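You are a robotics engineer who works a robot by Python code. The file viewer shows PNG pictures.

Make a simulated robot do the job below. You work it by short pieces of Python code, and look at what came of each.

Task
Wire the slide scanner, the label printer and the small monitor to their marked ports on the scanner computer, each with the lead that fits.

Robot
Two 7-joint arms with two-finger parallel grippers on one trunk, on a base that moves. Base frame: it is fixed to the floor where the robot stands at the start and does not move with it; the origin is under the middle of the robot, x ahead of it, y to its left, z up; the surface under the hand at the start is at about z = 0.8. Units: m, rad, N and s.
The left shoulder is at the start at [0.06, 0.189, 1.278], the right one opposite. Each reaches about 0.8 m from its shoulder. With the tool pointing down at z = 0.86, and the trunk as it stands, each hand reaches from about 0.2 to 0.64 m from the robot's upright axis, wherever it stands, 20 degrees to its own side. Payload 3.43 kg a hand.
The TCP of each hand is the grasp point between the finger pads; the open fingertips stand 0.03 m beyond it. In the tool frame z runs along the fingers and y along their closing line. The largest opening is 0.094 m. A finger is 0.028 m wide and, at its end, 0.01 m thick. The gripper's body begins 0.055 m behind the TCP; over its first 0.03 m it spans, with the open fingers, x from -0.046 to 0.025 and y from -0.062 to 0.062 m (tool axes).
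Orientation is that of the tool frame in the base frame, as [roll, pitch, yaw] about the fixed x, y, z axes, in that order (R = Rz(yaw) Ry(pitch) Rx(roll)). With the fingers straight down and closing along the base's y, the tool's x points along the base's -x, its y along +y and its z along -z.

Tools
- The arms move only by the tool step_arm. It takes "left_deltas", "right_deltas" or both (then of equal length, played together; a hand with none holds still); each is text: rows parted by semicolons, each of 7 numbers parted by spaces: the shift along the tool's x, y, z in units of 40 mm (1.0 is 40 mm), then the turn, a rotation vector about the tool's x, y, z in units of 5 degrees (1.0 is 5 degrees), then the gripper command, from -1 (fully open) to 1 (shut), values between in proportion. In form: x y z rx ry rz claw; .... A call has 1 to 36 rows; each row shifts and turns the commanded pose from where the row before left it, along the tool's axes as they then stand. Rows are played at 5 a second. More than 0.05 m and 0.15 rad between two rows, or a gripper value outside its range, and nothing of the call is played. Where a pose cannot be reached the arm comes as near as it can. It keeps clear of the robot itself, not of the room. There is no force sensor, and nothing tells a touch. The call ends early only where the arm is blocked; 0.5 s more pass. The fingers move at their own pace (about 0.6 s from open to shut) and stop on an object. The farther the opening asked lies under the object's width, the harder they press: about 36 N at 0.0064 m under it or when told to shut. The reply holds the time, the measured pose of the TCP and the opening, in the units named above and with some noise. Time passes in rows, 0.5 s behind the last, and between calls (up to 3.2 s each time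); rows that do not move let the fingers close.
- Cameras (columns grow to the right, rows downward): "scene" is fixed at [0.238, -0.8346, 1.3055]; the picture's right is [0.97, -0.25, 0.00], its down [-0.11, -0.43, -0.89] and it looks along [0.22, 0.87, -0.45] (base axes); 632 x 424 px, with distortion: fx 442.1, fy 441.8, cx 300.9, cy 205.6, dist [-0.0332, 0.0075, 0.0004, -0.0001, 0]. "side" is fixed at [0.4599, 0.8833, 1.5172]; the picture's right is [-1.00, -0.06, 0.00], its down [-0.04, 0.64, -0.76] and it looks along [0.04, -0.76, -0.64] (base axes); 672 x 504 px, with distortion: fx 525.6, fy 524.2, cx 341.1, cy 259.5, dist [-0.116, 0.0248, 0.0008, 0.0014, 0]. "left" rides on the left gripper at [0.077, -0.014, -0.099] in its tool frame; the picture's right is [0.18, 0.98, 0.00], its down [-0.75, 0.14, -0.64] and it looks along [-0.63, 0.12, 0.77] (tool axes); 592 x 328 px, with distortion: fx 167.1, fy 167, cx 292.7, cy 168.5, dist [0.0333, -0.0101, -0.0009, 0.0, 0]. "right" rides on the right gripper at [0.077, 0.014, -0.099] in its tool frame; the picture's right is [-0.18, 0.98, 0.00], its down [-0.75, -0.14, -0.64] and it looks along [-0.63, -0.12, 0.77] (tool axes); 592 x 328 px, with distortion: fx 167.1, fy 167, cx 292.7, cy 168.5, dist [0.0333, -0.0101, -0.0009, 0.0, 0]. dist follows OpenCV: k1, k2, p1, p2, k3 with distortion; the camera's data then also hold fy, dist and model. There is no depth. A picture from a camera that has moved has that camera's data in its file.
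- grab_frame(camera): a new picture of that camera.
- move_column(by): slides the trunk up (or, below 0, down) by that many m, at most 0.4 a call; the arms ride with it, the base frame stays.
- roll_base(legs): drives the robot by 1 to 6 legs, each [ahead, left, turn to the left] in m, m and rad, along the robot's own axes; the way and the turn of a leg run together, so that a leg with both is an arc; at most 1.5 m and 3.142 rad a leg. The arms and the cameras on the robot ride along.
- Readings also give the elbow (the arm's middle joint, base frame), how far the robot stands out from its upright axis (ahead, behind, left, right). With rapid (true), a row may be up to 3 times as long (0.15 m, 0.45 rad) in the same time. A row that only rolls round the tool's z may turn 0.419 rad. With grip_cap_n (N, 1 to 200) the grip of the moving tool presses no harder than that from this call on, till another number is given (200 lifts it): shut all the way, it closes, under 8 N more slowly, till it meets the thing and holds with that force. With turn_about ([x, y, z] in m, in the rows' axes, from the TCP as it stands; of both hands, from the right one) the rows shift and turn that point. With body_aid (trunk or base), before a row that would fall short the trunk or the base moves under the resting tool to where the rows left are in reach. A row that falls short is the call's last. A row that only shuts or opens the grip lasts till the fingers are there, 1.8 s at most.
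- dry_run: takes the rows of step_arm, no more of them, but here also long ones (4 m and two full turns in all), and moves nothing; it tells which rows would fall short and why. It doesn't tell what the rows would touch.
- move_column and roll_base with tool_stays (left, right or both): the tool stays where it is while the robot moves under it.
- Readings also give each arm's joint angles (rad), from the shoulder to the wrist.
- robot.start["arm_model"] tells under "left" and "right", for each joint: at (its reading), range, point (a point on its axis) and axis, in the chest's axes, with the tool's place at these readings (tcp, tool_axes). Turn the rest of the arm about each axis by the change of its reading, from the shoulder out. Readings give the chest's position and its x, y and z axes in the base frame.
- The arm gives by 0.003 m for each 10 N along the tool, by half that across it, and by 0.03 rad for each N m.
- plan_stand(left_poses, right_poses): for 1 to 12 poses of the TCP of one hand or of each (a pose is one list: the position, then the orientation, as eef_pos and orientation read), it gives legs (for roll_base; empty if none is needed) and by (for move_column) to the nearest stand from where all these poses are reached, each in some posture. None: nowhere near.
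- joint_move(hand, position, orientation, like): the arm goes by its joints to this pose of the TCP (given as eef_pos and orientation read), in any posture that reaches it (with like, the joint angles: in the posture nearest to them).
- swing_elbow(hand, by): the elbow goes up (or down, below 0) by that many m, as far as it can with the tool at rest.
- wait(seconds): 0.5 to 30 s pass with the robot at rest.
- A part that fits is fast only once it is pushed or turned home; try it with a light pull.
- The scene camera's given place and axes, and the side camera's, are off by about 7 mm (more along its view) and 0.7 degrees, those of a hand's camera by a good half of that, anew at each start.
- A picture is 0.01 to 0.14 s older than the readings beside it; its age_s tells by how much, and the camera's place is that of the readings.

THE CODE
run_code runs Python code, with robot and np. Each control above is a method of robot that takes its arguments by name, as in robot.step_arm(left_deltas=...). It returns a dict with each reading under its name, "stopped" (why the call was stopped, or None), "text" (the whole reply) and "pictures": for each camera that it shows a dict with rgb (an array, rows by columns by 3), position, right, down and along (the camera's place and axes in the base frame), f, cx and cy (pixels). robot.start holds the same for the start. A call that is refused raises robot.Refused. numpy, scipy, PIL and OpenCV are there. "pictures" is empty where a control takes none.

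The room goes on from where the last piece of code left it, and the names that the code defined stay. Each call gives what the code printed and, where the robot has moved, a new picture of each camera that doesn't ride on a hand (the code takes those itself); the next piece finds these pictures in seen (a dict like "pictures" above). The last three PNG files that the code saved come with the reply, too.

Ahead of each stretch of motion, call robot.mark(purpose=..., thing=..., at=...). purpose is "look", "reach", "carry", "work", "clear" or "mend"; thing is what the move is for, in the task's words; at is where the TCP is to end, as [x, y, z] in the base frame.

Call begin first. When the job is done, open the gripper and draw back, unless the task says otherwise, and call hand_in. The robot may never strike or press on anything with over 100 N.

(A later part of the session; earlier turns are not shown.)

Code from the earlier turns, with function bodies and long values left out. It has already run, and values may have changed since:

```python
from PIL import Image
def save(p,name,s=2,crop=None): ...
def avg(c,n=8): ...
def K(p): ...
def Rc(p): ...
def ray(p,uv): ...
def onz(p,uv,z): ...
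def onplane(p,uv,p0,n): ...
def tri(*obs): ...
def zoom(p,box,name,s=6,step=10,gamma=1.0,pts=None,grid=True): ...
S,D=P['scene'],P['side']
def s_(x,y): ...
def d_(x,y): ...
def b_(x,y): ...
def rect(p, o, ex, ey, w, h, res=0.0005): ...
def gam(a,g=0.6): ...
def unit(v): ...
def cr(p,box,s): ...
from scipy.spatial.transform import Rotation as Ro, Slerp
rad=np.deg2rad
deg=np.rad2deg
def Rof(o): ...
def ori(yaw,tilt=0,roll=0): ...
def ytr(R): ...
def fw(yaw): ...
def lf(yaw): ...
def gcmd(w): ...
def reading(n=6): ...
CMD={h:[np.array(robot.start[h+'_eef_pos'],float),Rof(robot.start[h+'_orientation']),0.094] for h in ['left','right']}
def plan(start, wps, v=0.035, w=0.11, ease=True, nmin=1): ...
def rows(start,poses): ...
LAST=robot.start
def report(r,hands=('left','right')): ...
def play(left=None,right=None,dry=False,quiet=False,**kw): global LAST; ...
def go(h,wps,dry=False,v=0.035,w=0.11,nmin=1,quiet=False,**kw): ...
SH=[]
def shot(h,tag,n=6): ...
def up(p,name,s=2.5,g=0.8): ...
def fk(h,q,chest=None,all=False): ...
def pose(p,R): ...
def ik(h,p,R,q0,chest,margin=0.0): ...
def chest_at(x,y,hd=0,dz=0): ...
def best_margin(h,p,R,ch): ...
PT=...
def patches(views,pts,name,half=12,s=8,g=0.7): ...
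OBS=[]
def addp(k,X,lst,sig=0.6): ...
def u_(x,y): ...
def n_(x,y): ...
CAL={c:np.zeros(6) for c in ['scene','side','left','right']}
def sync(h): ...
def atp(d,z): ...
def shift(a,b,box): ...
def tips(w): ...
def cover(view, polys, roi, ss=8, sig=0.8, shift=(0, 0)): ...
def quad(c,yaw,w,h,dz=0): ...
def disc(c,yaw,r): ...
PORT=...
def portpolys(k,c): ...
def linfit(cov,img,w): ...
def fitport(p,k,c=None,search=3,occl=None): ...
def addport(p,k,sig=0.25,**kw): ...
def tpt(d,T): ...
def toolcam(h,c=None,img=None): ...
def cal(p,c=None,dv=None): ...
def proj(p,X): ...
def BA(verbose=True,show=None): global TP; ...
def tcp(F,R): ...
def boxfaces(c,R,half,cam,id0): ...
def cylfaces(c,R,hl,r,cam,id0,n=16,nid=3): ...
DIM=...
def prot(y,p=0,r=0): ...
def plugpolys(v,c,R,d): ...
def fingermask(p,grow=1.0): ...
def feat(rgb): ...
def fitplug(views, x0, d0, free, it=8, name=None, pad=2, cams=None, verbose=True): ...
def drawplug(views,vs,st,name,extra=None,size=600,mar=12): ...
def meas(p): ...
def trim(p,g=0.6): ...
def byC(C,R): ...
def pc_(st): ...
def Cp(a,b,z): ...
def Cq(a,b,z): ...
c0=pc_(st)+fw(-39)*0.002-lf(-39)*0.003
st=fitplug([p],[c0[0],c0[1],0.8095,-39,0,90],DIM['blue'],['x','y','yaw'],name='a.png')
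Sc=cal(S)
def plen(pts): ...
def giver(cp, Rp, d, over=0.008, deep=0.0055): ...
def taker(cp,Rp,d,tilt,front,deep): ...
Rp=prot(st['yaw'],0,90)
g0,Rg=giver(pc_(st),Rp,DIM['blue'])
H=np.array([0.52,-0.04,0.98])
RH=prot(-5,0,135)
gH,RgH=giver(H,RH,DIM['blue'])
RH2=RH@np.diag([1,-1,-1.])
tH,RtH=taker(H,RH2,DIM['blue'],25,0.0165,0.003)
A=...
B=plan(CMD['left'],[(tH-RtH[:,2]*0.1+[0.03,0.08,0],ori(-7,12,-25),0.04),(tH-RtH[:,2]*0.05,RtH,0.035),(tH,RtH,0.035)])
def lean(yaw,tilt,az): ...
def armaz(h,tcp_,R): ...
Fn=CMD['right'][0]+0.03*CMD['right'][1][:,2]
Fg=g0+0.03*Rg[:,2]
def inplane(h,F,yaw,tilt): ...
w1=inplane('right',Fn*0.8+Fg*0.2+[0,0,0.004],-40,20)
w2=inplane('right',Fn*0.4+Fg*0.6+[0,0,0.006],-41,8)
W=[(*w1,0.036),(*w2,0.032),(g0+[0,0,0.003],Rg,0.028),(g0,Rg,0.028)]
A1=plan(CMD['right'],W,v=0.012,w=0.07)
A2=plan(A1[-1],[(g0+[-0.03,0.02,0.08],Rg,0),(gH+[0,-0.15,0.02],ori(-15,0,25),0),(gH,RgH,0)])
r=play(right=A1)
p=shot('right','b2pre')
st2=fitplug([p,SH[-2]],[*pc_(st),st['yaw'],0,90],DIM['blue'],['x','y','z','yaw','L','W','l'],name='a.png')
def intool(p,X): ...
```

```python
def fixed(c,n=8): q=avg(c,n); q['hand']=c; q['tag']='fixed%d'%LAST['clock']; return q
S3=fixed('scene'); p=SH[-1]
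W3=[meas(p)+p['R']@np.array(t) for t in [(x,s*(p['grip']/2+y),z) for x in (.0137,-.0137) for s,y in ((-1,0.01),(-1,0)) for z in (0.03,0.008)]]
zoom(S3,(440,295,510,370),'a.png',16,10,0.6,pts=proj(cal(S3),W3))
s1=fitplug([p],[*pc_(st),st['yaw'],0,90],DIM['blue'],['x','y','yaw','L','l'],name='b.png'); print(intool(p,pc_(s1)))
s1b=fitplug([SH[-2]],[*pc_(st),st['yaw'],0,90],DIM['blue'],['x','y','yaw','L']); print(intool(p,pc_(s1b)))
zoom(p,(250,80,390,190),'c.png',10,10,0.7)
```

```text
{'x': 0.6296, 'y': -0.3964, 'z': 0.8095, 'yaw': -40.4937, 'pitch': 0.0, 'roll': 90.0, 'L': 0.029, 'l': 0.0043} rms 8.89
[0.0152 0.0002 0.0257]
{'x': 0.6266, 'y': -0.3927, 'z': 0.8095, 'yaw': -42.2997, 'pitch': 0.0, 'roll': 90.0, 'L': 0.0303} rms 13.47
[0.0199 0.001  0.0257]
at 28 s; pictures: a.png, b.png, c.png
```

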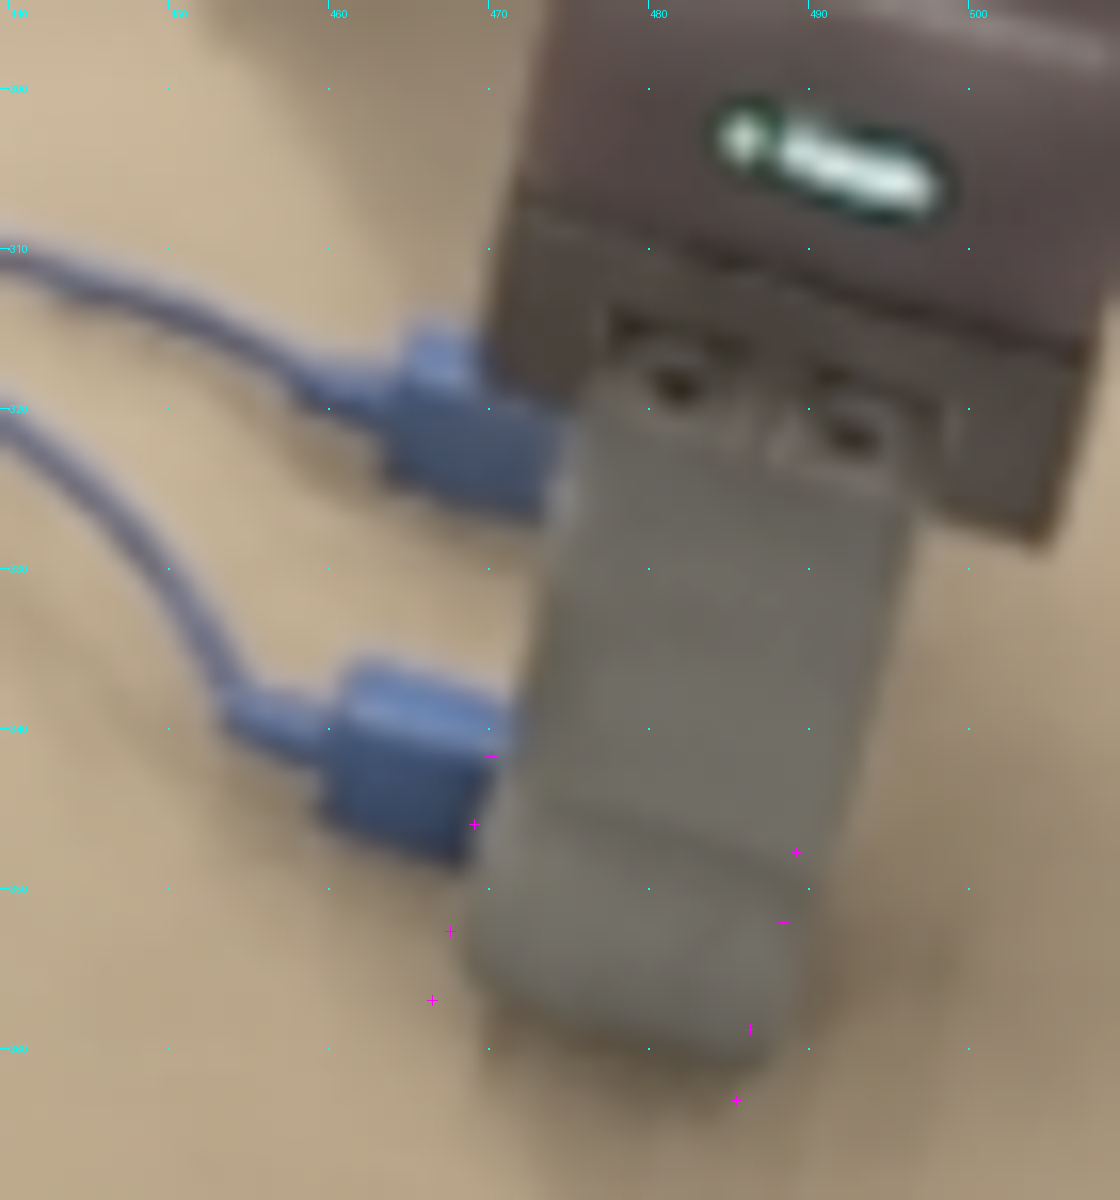

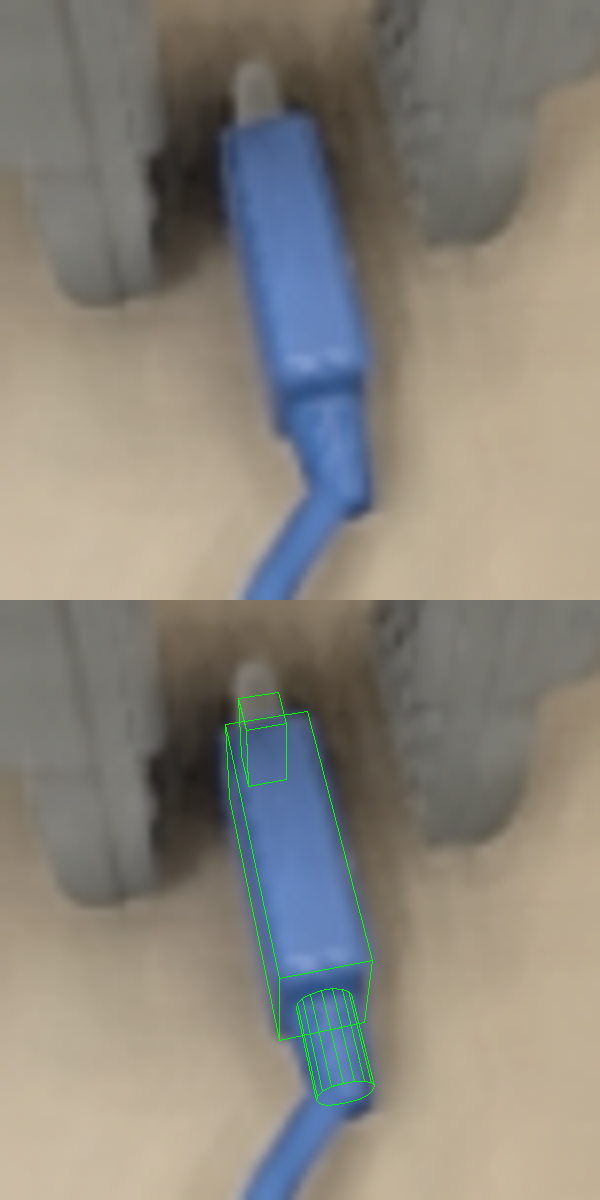

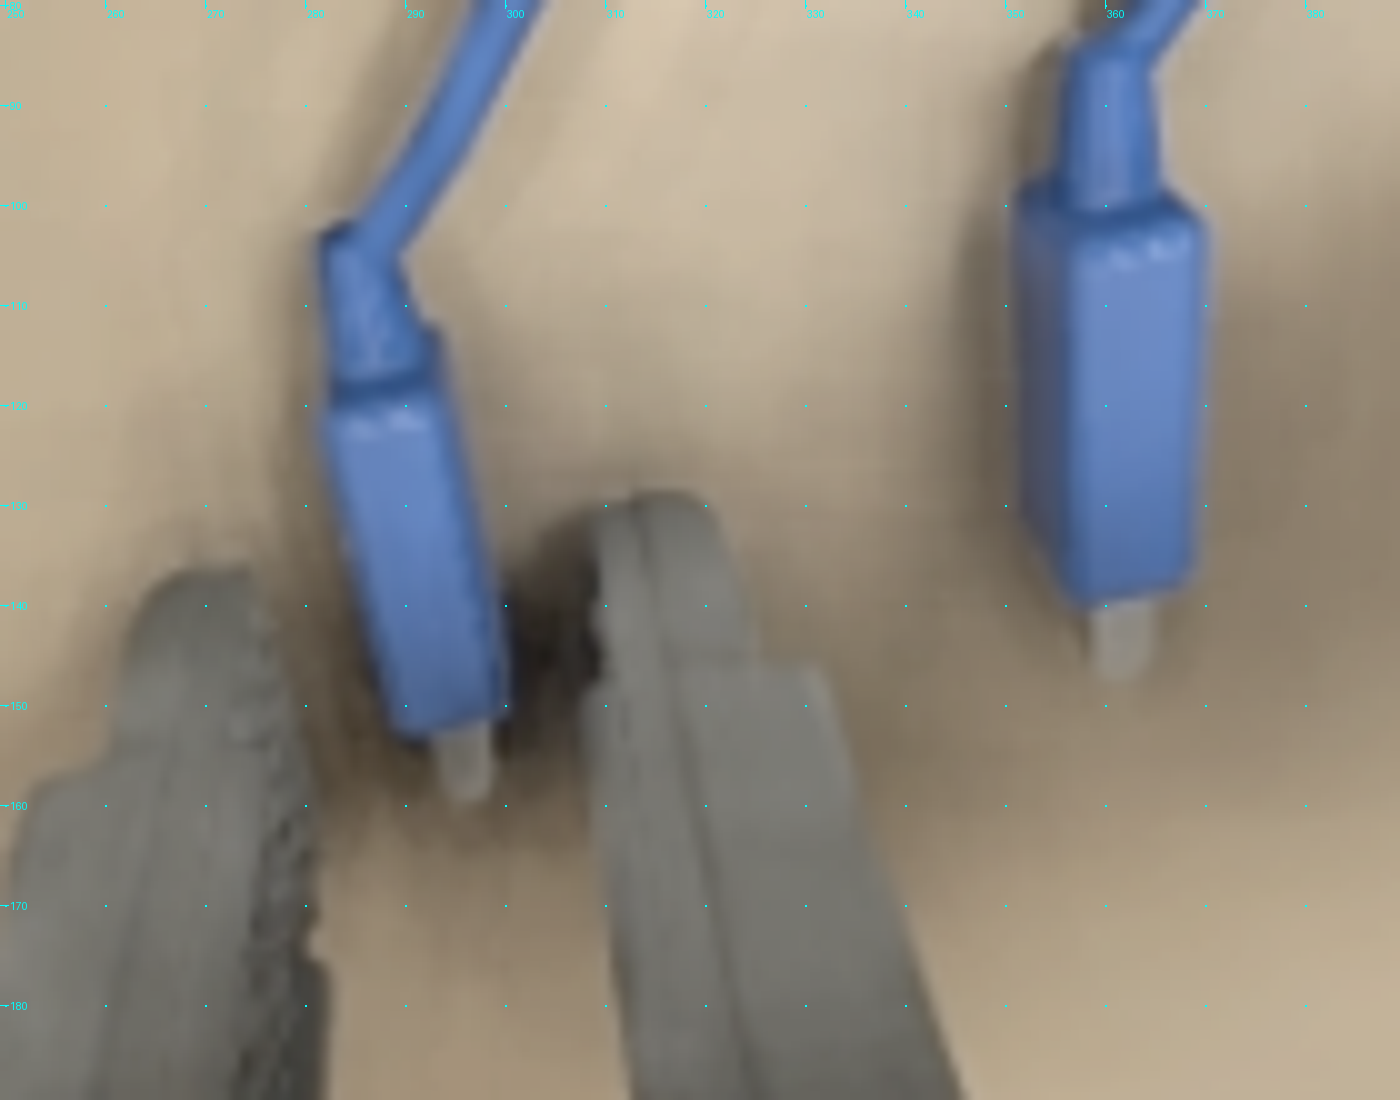

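```python
for q in SH[9:]:
    s=fitplug([q],[0.6646,-0.3535,0.8095,-37.5,0,90],DIM['blue'],['x','y','yaw'],verbose=False)
    d=pc_(s)-[0.6646,-0.3535,0.8095]; print(q['tag'],round(d@fw(-37.5)*1000,1),round(d@lf(-37.5)*1000,1),round(s['yaw'],1),'eef-cam',(q['R'].T@(q['position']-q['eef'])*1000).round(1),'meas-cmd',((meas(q)-q['cmd'][0])*1000).round(1))
print(CAL['right'])
s=fitplug([SH[-1],SH[-2]],[0.6646,-0.3535,0.8095,-37.5,0,90],DIM['blue'],['x','y','z','yaw'],name='a.png')
```

```text
b2hover 0.8 -0.2 -37.5 eef-cam [ 78.1  15.1 -99. ] meas-cmd [-1.3  1.6 -0.5]
b2tip -0.7 -0.2 -37.7 eef-cam [ 78.1  14.6 -99.8] meas-cmd [ 0.5 -0.9 -0.5]
press -0.3 0.3 -37.4 eef-cam [ 78.   14.6 -99.1] meas-cmd [-0.4 -0.1  2.5]
rolled -2.0 -1.3 -37.7 eef-cam [ 78.5  14.5 -97.8] meas-cmd [-0.8 -1.3 -0.3]
b2pre -0.3 -0.5 -37.6 eef-cam [  77.2   14.2 -101.3] meas-cmd [-1.1 -0.1  1.3]
[-0.0017 -0.0012 -0.002   0.0057  0.0031 -0.0026]
{'x': 0.6655, 'y': -0.354, 'z': 0.807, 'yaw': -37.482, 'pitch': 0.0, 'roll': 90.0} rms 7.94
at 28 s; pictures: a.png
```

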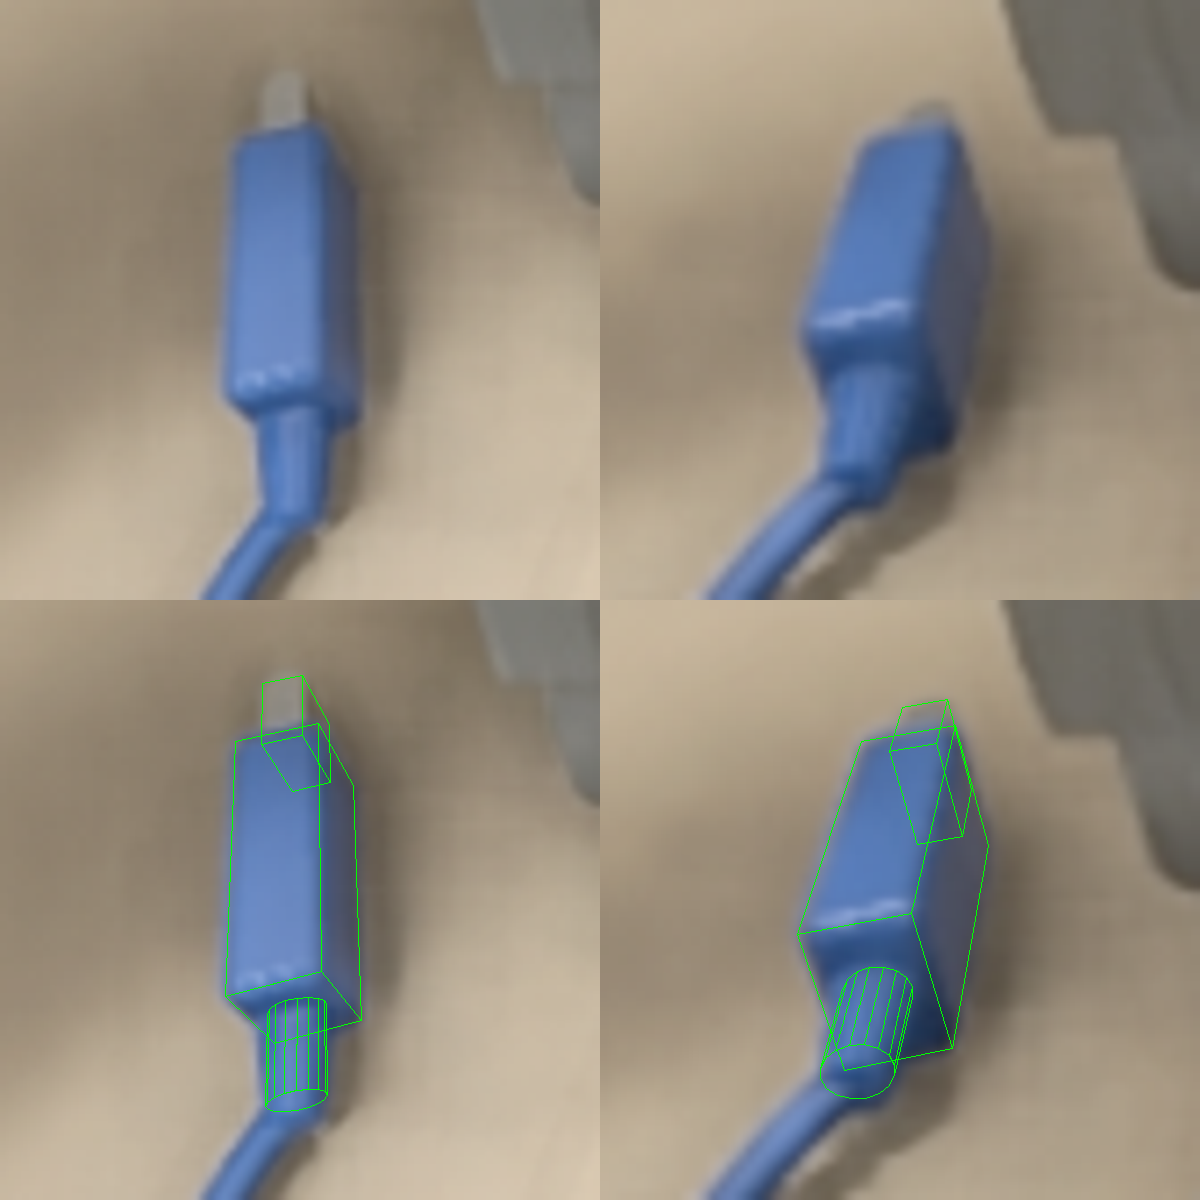

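```python
Rg=ori(-40.7); g1=CMD['right'][0]+fw(-41)*0.0045; g1[2]=0.8345
robot.mark(purpose='reach',thing='blue lead for the slide scanner',at=list(g1))
r=play(right=[[g1,Rg,0.02],[g1,Rg,0.0]])
p=shot('right','b2grip'); zoom(p,(250,80,390,190),'c.png',10,10,0.7)
def toolfit(p,c,Rp,d,free,name=None,**kw):
    # plug pose in a level frame riding on the tool (X=-x, Y=y, Z=-z)
    M=np.diag([-1.,1,-1]); v=toolcam(p['hand'],img=p); v=dict(v)
    for k in ['position','right','down','along']: v[k]=M@v[k]
    return fitplug([p],[*c,*Rp],d,free,cams=[v],name=name,**kw)
sg=toolfit(p,[-0.0195,0,-0.025],[0,0,90],DIM['blue'],['x','y','yaw'],name='a.png')
```

```text
right t 28.2 pos [ 0.6444 -0.4094  0.8338] ytr [-40.8   0.1   0.3] err mm [-0.2  0.  -0.7] rot [ 0.16 -0.22 -0.07] grip 0.0087 stopped None
{'x': -0.0178, 'y': -0.0006, 'z': -0.025, 'yaw': -1.0054, 'pitch': 0.0, 'roll': 90.0} rms 9.21
at 28 s; pictures: scene, side, c.png, a.png
```

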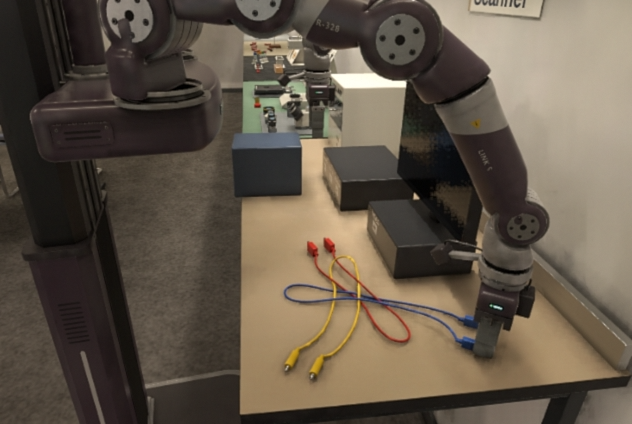

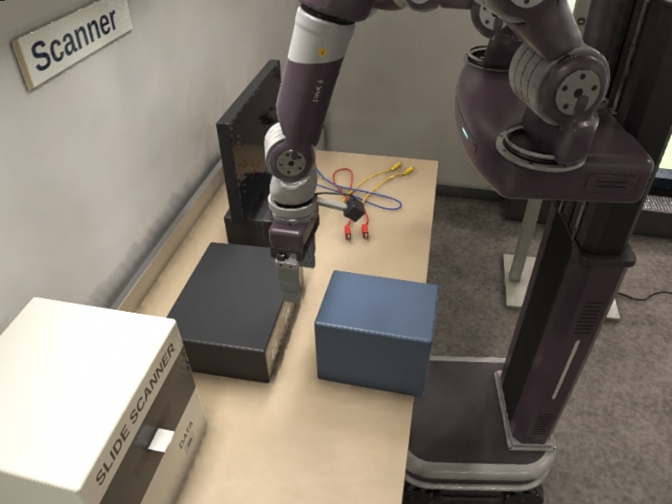

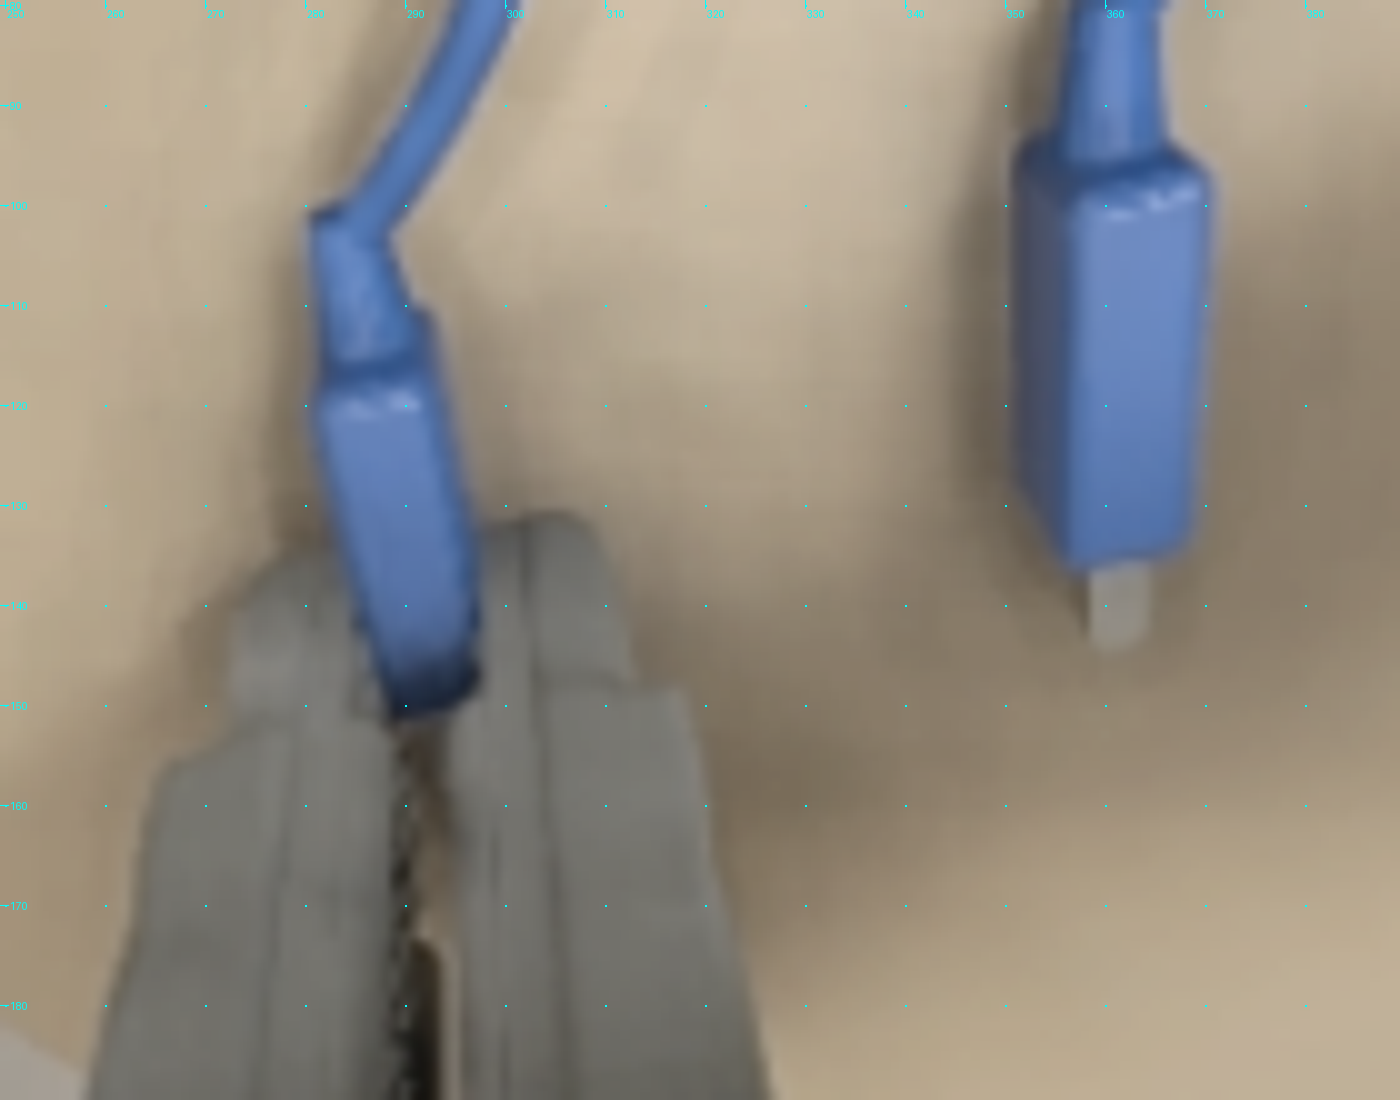

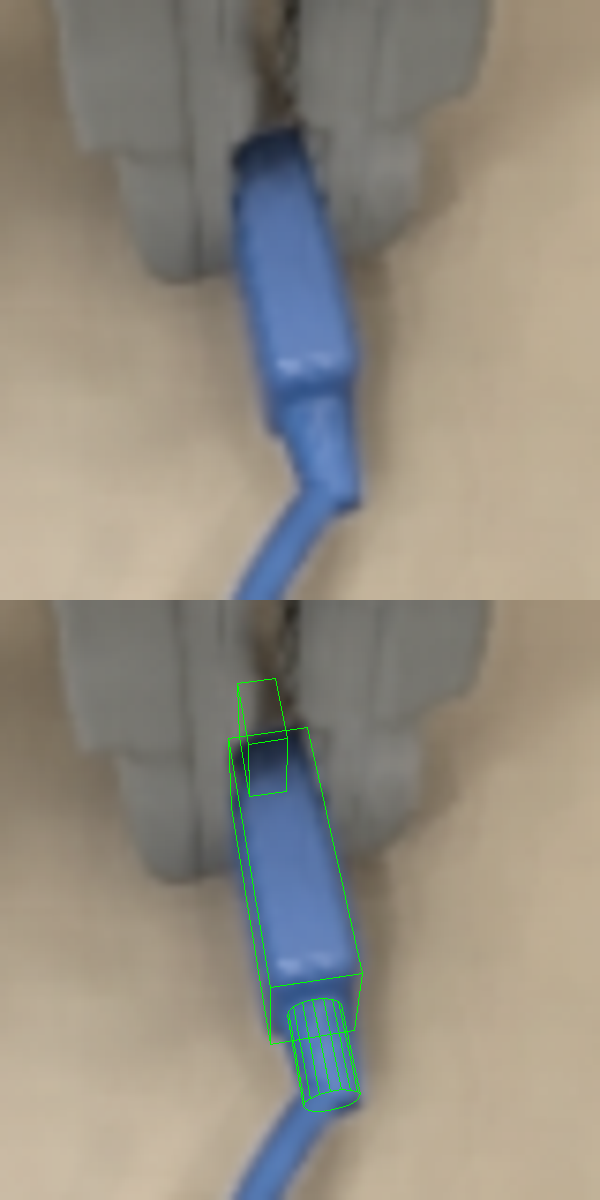

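```python
trim(p,0.4)
H=np.array([0.52,-0.04,0.98]); RH=prot(-5,0,135)
gH,RgH=giver(H,RH,DIM['blue'],over=0.0104,deep=0.005); RH2=RH@np.diag([1,-1,-1.])
tH,RtH=taker(H,RH2,DIM['blue'],25,0.0155,0.002)
A=plan(CMD['right'],[(g1+[-0.015,0.008,0.05],Rg,0),((0.57,-0.33,0.96),ori(-28,0,10),0),(gH+[0.0,-0.10,0.015],ori(-10,0,33),0),(gH,RgH,0)],v=0.03,w=0.09)
B=plan(CMD['left'],[((0.52,0.17,1.04),ori(-8,8,-18),0.05),(tH-RtH[:,2]*0.09+[0,0.02,0],ori(-5,20,-38),0.04),(tH-RtH[:,2]*0.04,RtH,0.036)],v=0.025,w=0.07,nmin=len(A))
print(len(A),len(B))
r=play(right=A,left=B,dry=True)
if 'every row' in r['text']:
    robot.mark(purpose='carry',thing='blue lead for the slide scanner',at=list(gH))
    r=play(right=A,left=B); print(r['right_joint angles'],r['left_joint angles'])
    pr=shot('right','ho1'); pl_=shot('left','ho1'); up(pr,'a.png'); up(pl_,'b.png')
```

```text
18 18
every row is in reach
left t 32.4 pos [0.4821 0.0038 1.019 ] ytr [ -4.9  24.8 -45.1] err mm [-0.5  1.  -0.4] rot [-0.09  0.12  0.  ] grip 0.0363 stopped None
right t 32.4 pos [ 0.5351 -0.059   0.9999] ytr [-5.2 -0.1 44.8] err mm [-1.1  0.2  2.2] rot [-0.16  0.07 -0.19] grip 0.0087 stopped None
[0.045, 0.435, 0.974, 1.55, 1.433, 0.791, -1.312] [-0.236, 0.017, 1.377, 1.733, 2.288, 0.867, -1.953]
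at 32 s; pictures: scene, side, a.png, b.png
```

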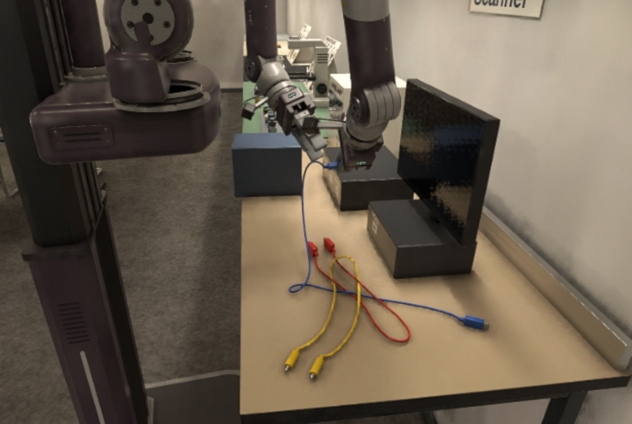

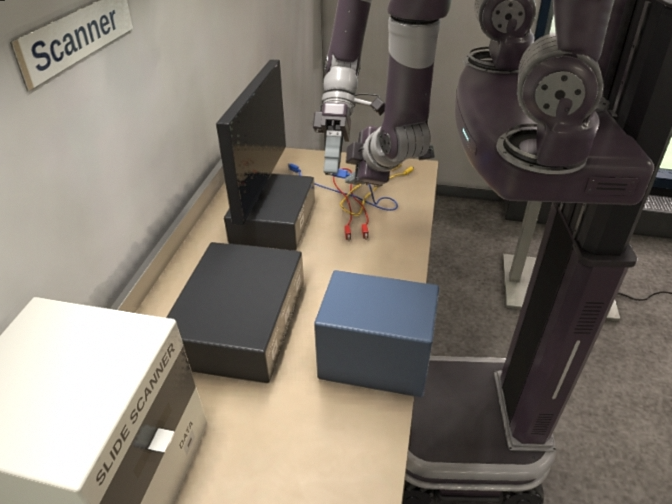

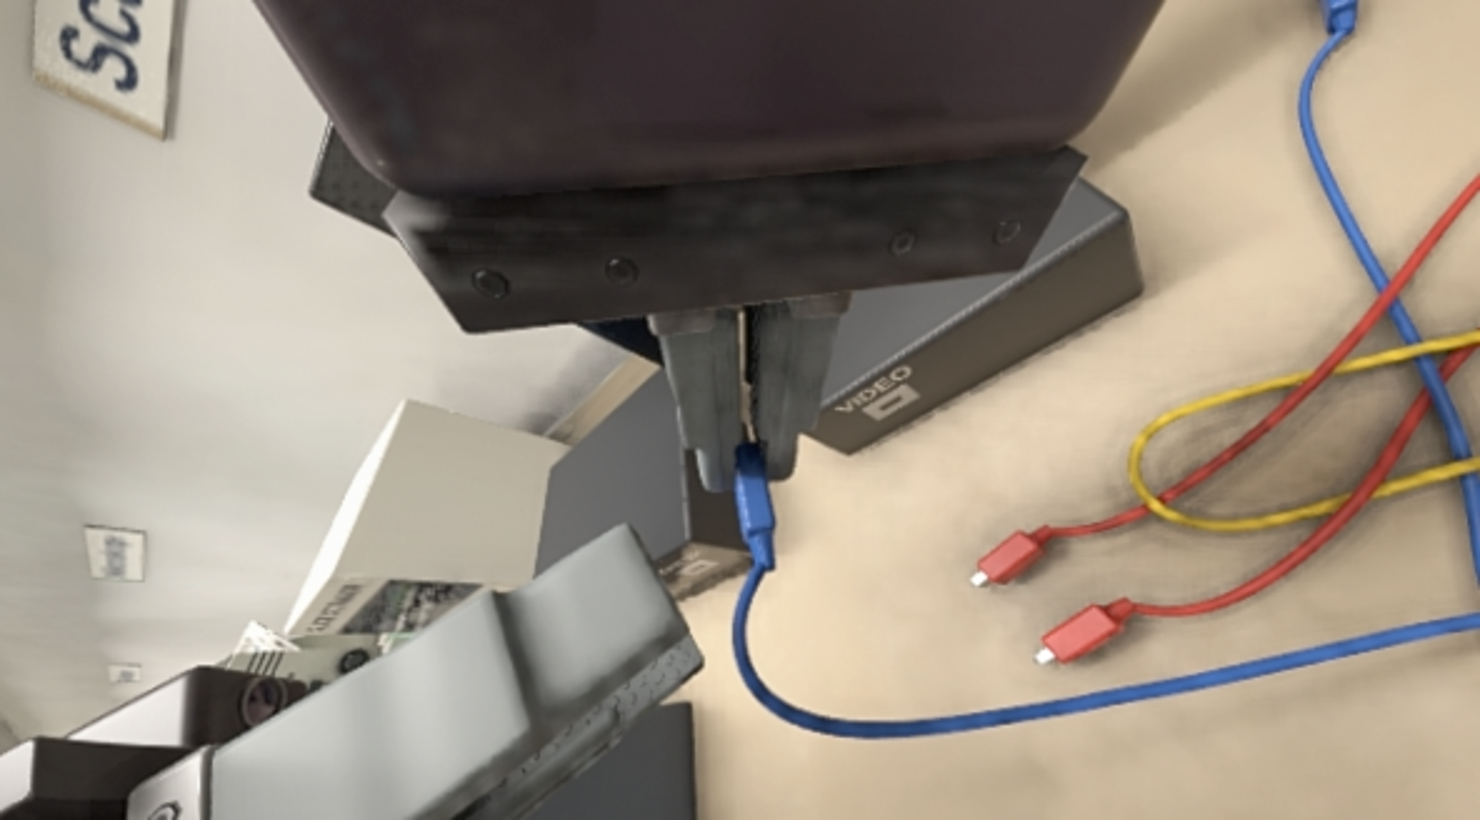

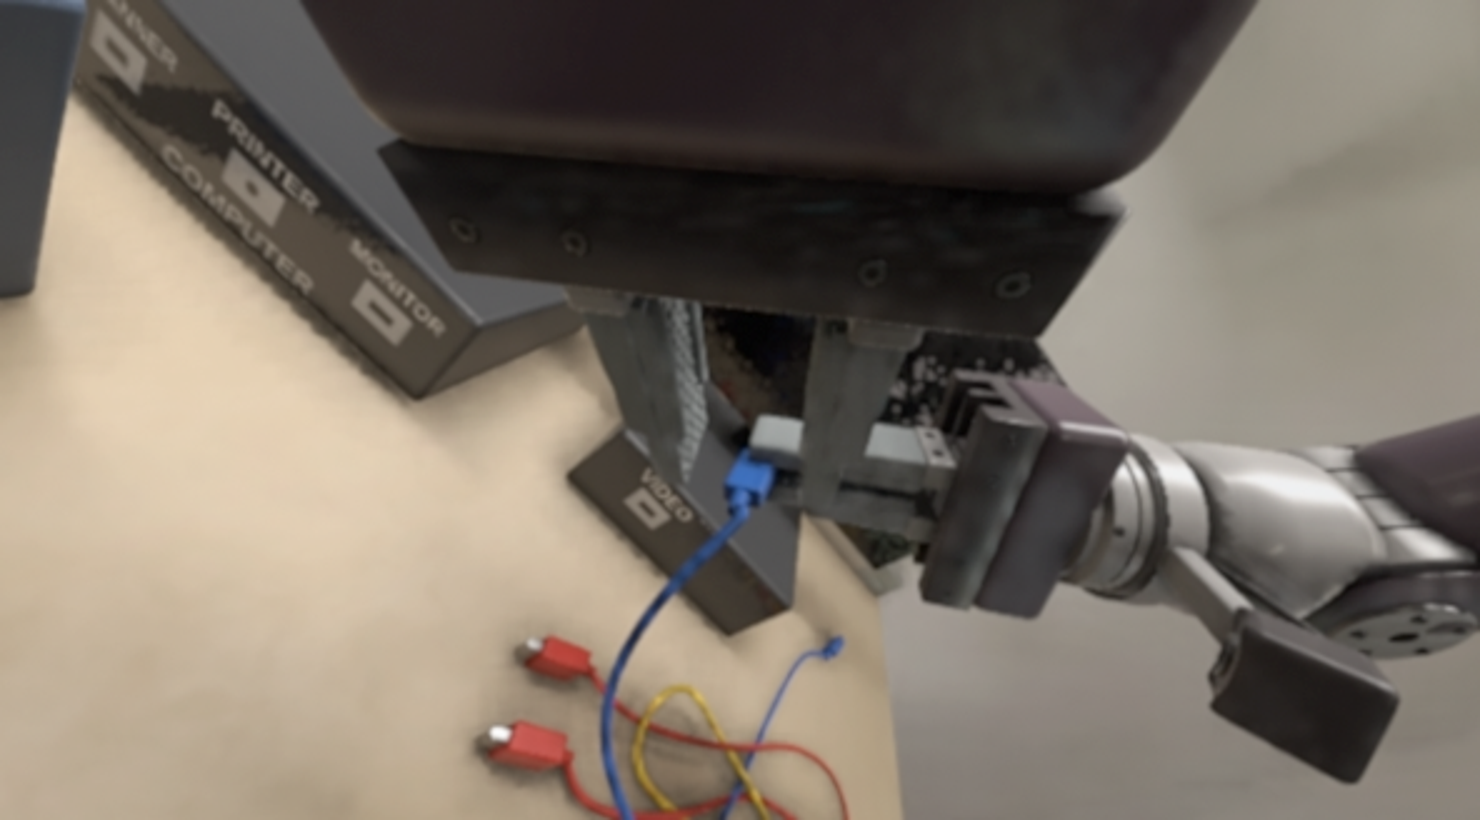

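```python
for k in ['SCANNER','PRINTER','MONITOR','VIDEO']: addport(pl_,k,search=4)
addport(pr,'VIDEO',search=4)
OBS.append((pl_,'m2',u_(626,430),0.7));OBS.append((pl_,'c1',u_(480,326),0.7))
for q in SH[9:14]:
    s=fitplug([q],[0.6646,-0.3535,0.8095,-37.5,0,90],DIM['blue'],['x','y','yaw'],verbose=False)
    OBS.append((q,'b1c',proj(cal(q),pc_(s)),0.5))
PT['b1c']=np.array([0.6646,-0.3535,0.8095])
BA(show=list(PORT)+['b1c','tc'])
cp=meas(pr)+pr['R']@np.array([0.0178,0,0.025]); print(cp)
s=fitplug([pr,pl_],[*cp,-5,0,135],DIM['blue'],['x','y','z','yaw','pitch'],name='a.png')
```

```text
ho1 SCANNER out
left ho1 PRINTER [490.3  251.23] [ 2.45 -0.89] 0.123
left ho1 MONITOR [438.9 202.1] [ 1.97 -0.21] 0.027
left ho1 VIDEO [332.55 123.83] [ 0.55 -0.64] 0.022
right ho1 VIDEO [235.19 166.22] [-0.26 -0.21] 0.062
scene [7.6 2.8 7.1] [ 0.49 -0.05 -0.46] sd [3.2 3.6 2.8] [0.2  0.18 0.24]
side [-1.3 -2.3 -4.5] [ 0.38 -0.27  0.06] sd [2.8 2.7 3.5] [0.15 0.15 0.17]
left [ 0.3 -0.3  2.8] [-0.08  0.12  0.04] sd [0.2 0.6 0.9] [0.11 0.08 0.07]
right [-1.7 -0.9 -1.3] [ 0.47  0.14 -0.14] sd [0.2 0.6 0.9] [0.14 0.08 0.08]
TP [ 0.0251  0.0211  0.0385 -0.065   0.0132  0.0009  0.0298]
DATA [0.7087 0.4945 0.8392] [1.2 1.2 1.2]
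MONITOR [0.5903 0.1416 0.8405] [0.8 0.5 0.9]
PRINTER [0.6    0.2256 0.8403] [0.9 0.5 1. ]
SCANNER [0.6115 0.3104 0.8381] [22.1  8.3 44.1]
VIDEO [ 0.6073 -0.0624  0.8405] [0.9 0.5 0.8]
b1c [ 0.6645 -0.3539  0.8089] [1.2 0.6 1.2]
tc [ 0.2701 -0.4279  0.7995] [1.5 1.7 2.4]
right [[-0.2, 0.6], [0.2, -0.2], [0.1, -0.1], [-0.3, -0.2], [0.4, 0.1], [0.1, 0.5], [0.1, 0.1], [0.1, -0.0]]
left [[-0.2, 0.2], [0.1, 0.2], [0.3, -0.2], [-0.2, -0.1], [0.3, -0.4], [0.1, 0.4], [-0.3, -0.1], [0.3, -0.6]]
[ 0.5187 -0.0395  0.9818]
{'x': 0.5201, 'y': -0.0378, 'z': 0.9797, 'yaw': -11.1521, 'pitch': -0.9005, 'roll': 135.0} rms 14.12
at 32 s; pictures: a.png
```

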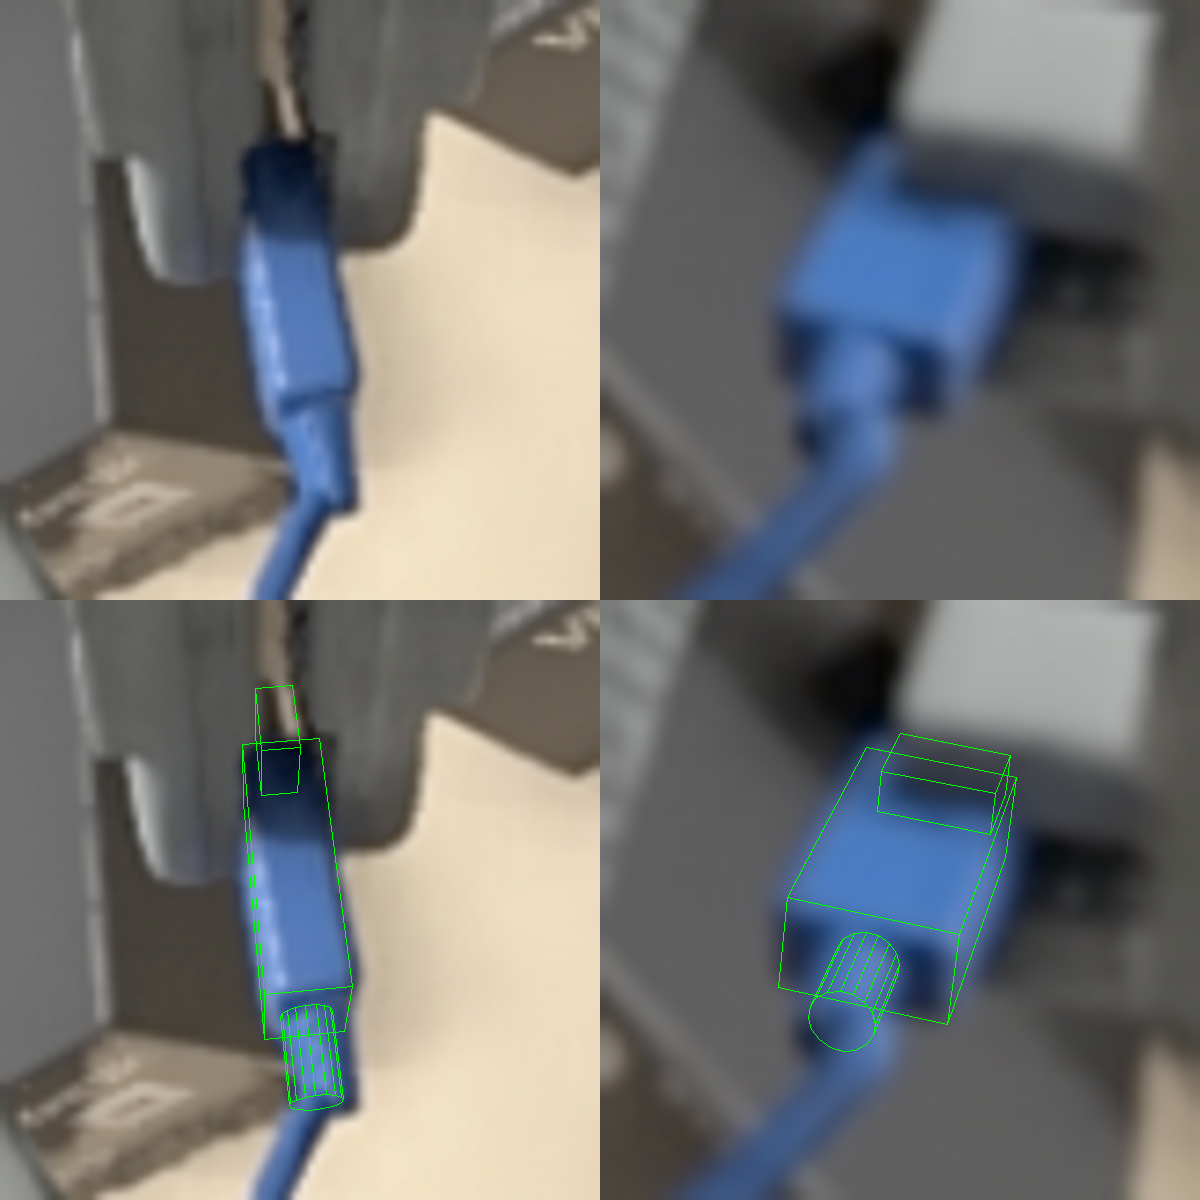

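```python
print(trim(pl_,0.5),trim(pr,0.5))
cp=0.7*cp+0.3*pc_(s)
tH,RtH=taker(cp,RH2,DIM['blue'],25,0.0150,0.002)
robot.mark(purpose='reach',thing='blue plug, taken over by the left hand',at=list(tH))
r=go('left',[(tH,RtH,0.026)],v=0.011)
pr=shot('right','ho2'); pl_=shot('left','ho2')
def upz(p,name,box=(220,70,370,190),s=8,g=0.7):
    im=Image.fromarray(gam(p['rgb'],g)).crop(box); im.resize((im.width*s,im.height*s),Image.BICUBIC).rotate(180).save(name)
upz(pr,'a.png');upz(pl_,'b.png')
```

```text
[-0.0008  0.0006  0.0003] [-0.0013  0.0004  0.0018]
left t 34.2 pos [ 0.4958 -0.023   0.9934] ytr [ -4.7  24.7 -44.8] err mm [-0.   0.2 -1.5] rot [0.23 0.2  0.05] grip 0.0256 stopped None
at 34 s; pictures: scene, side, a.png, b.png
```

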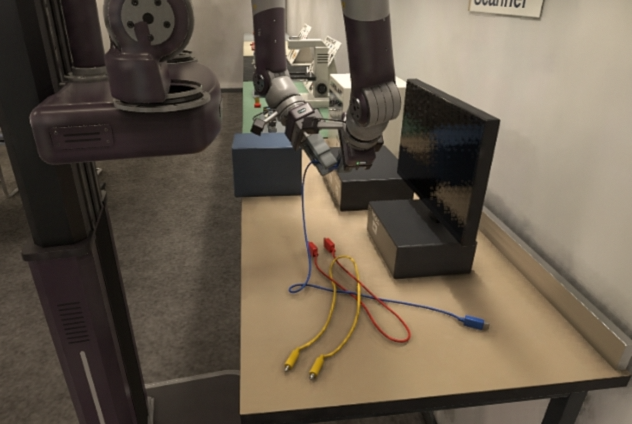

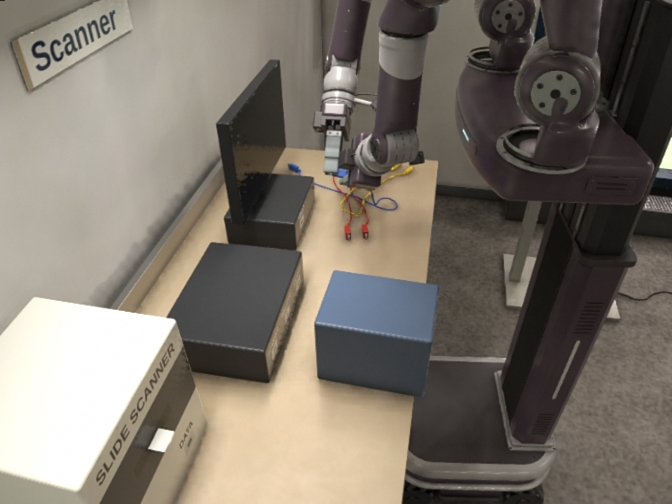

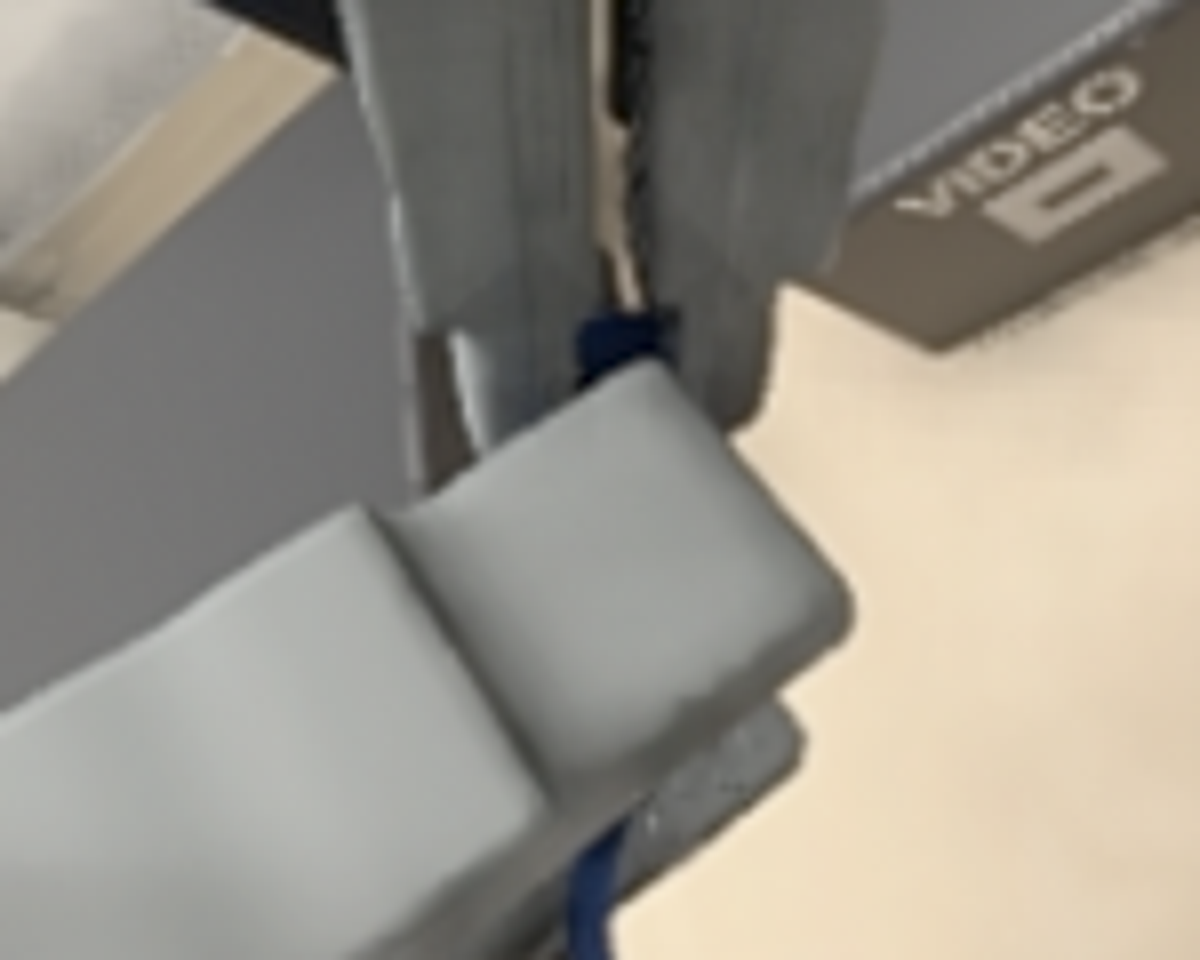

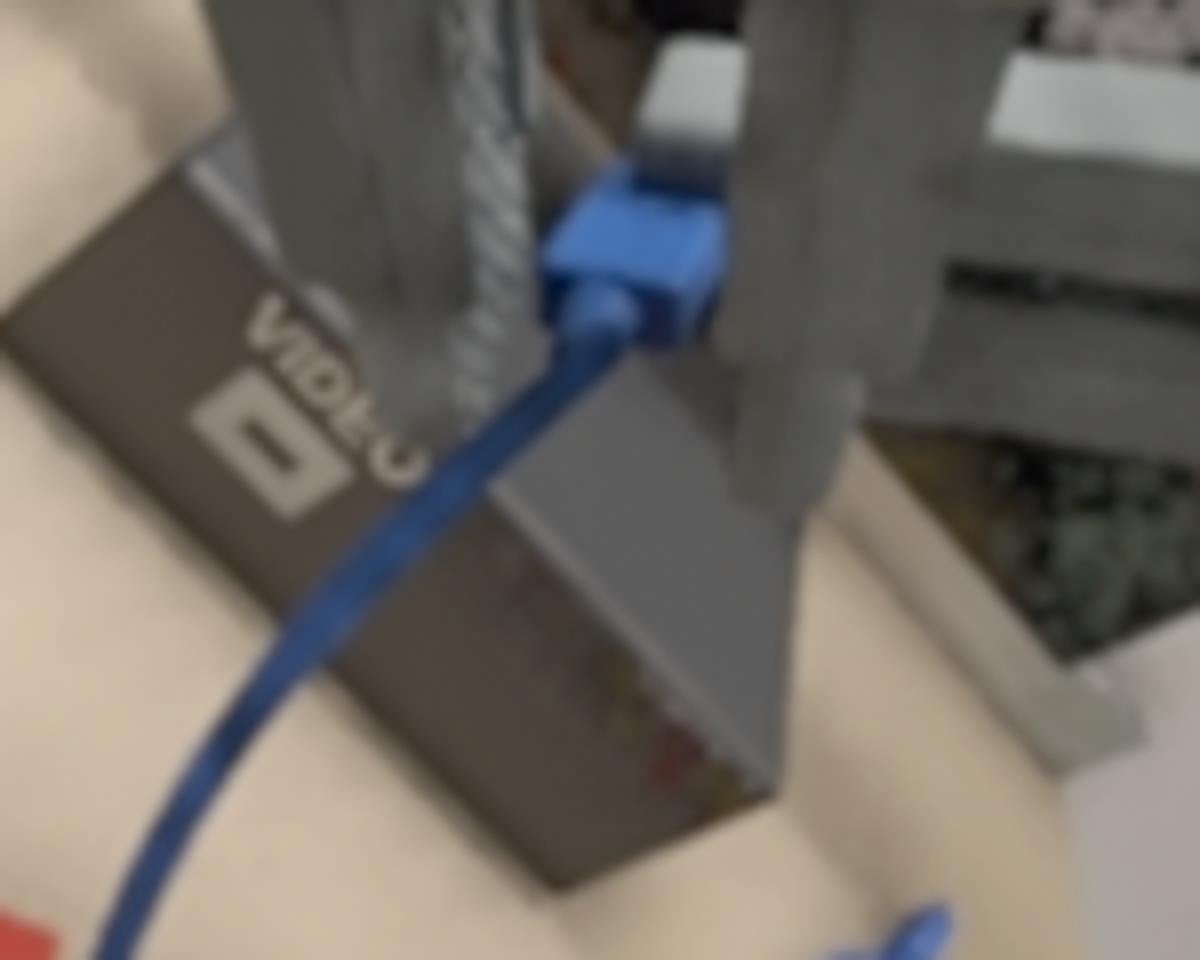

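```python
robot.mark(purpose='reach',thing='blue plug, taken over by the left hand',at=list(CMD['left'][0]))
r=play(left=[[CMD['left'][0],CMD['left'][1],0.0]])
gp,gR,_=CMD['right']
back=gp-gR[:,2]*0.05+np.array([0.02,0,0])
robot.mark(purpose='clear',thing='blue plug',at=list(back))
A=[[gp,gR,0.03]]+plan([gp,gR,0.03],[(gp-gR[:,2]*0.02+[0.004,0,0],gR,0.05),(back,gR,0.06)],v=0.015)
r=play(right=A); print(r['left_grip_width'])
pr=shot('right','ho3'); pl_=shot('left','ho3')
upz(pr,'a.png');upz(pl_,'b.png')
```

```text
left t 34.8 pos [ 0.4953 -0.0226  0.9931] ytr [ -5.7  25.6 -44.9] err mm [-0.5  0.6 -1.8] rot [ 0.04 -0.43 -0.23] grip 0.0167 stopped None
right t 37.3 pos [ 0.5542 -0.0944  1.0329] ytr [-5.1  0.2 45. ] err mm [ 1.8 -0.3 -1.1] rot [ 0.02 -0.15 -0.1 ] grip 0.0596 stopped None
0.0159
at 37 s; pictures: scene, side, a.png, b.png
```

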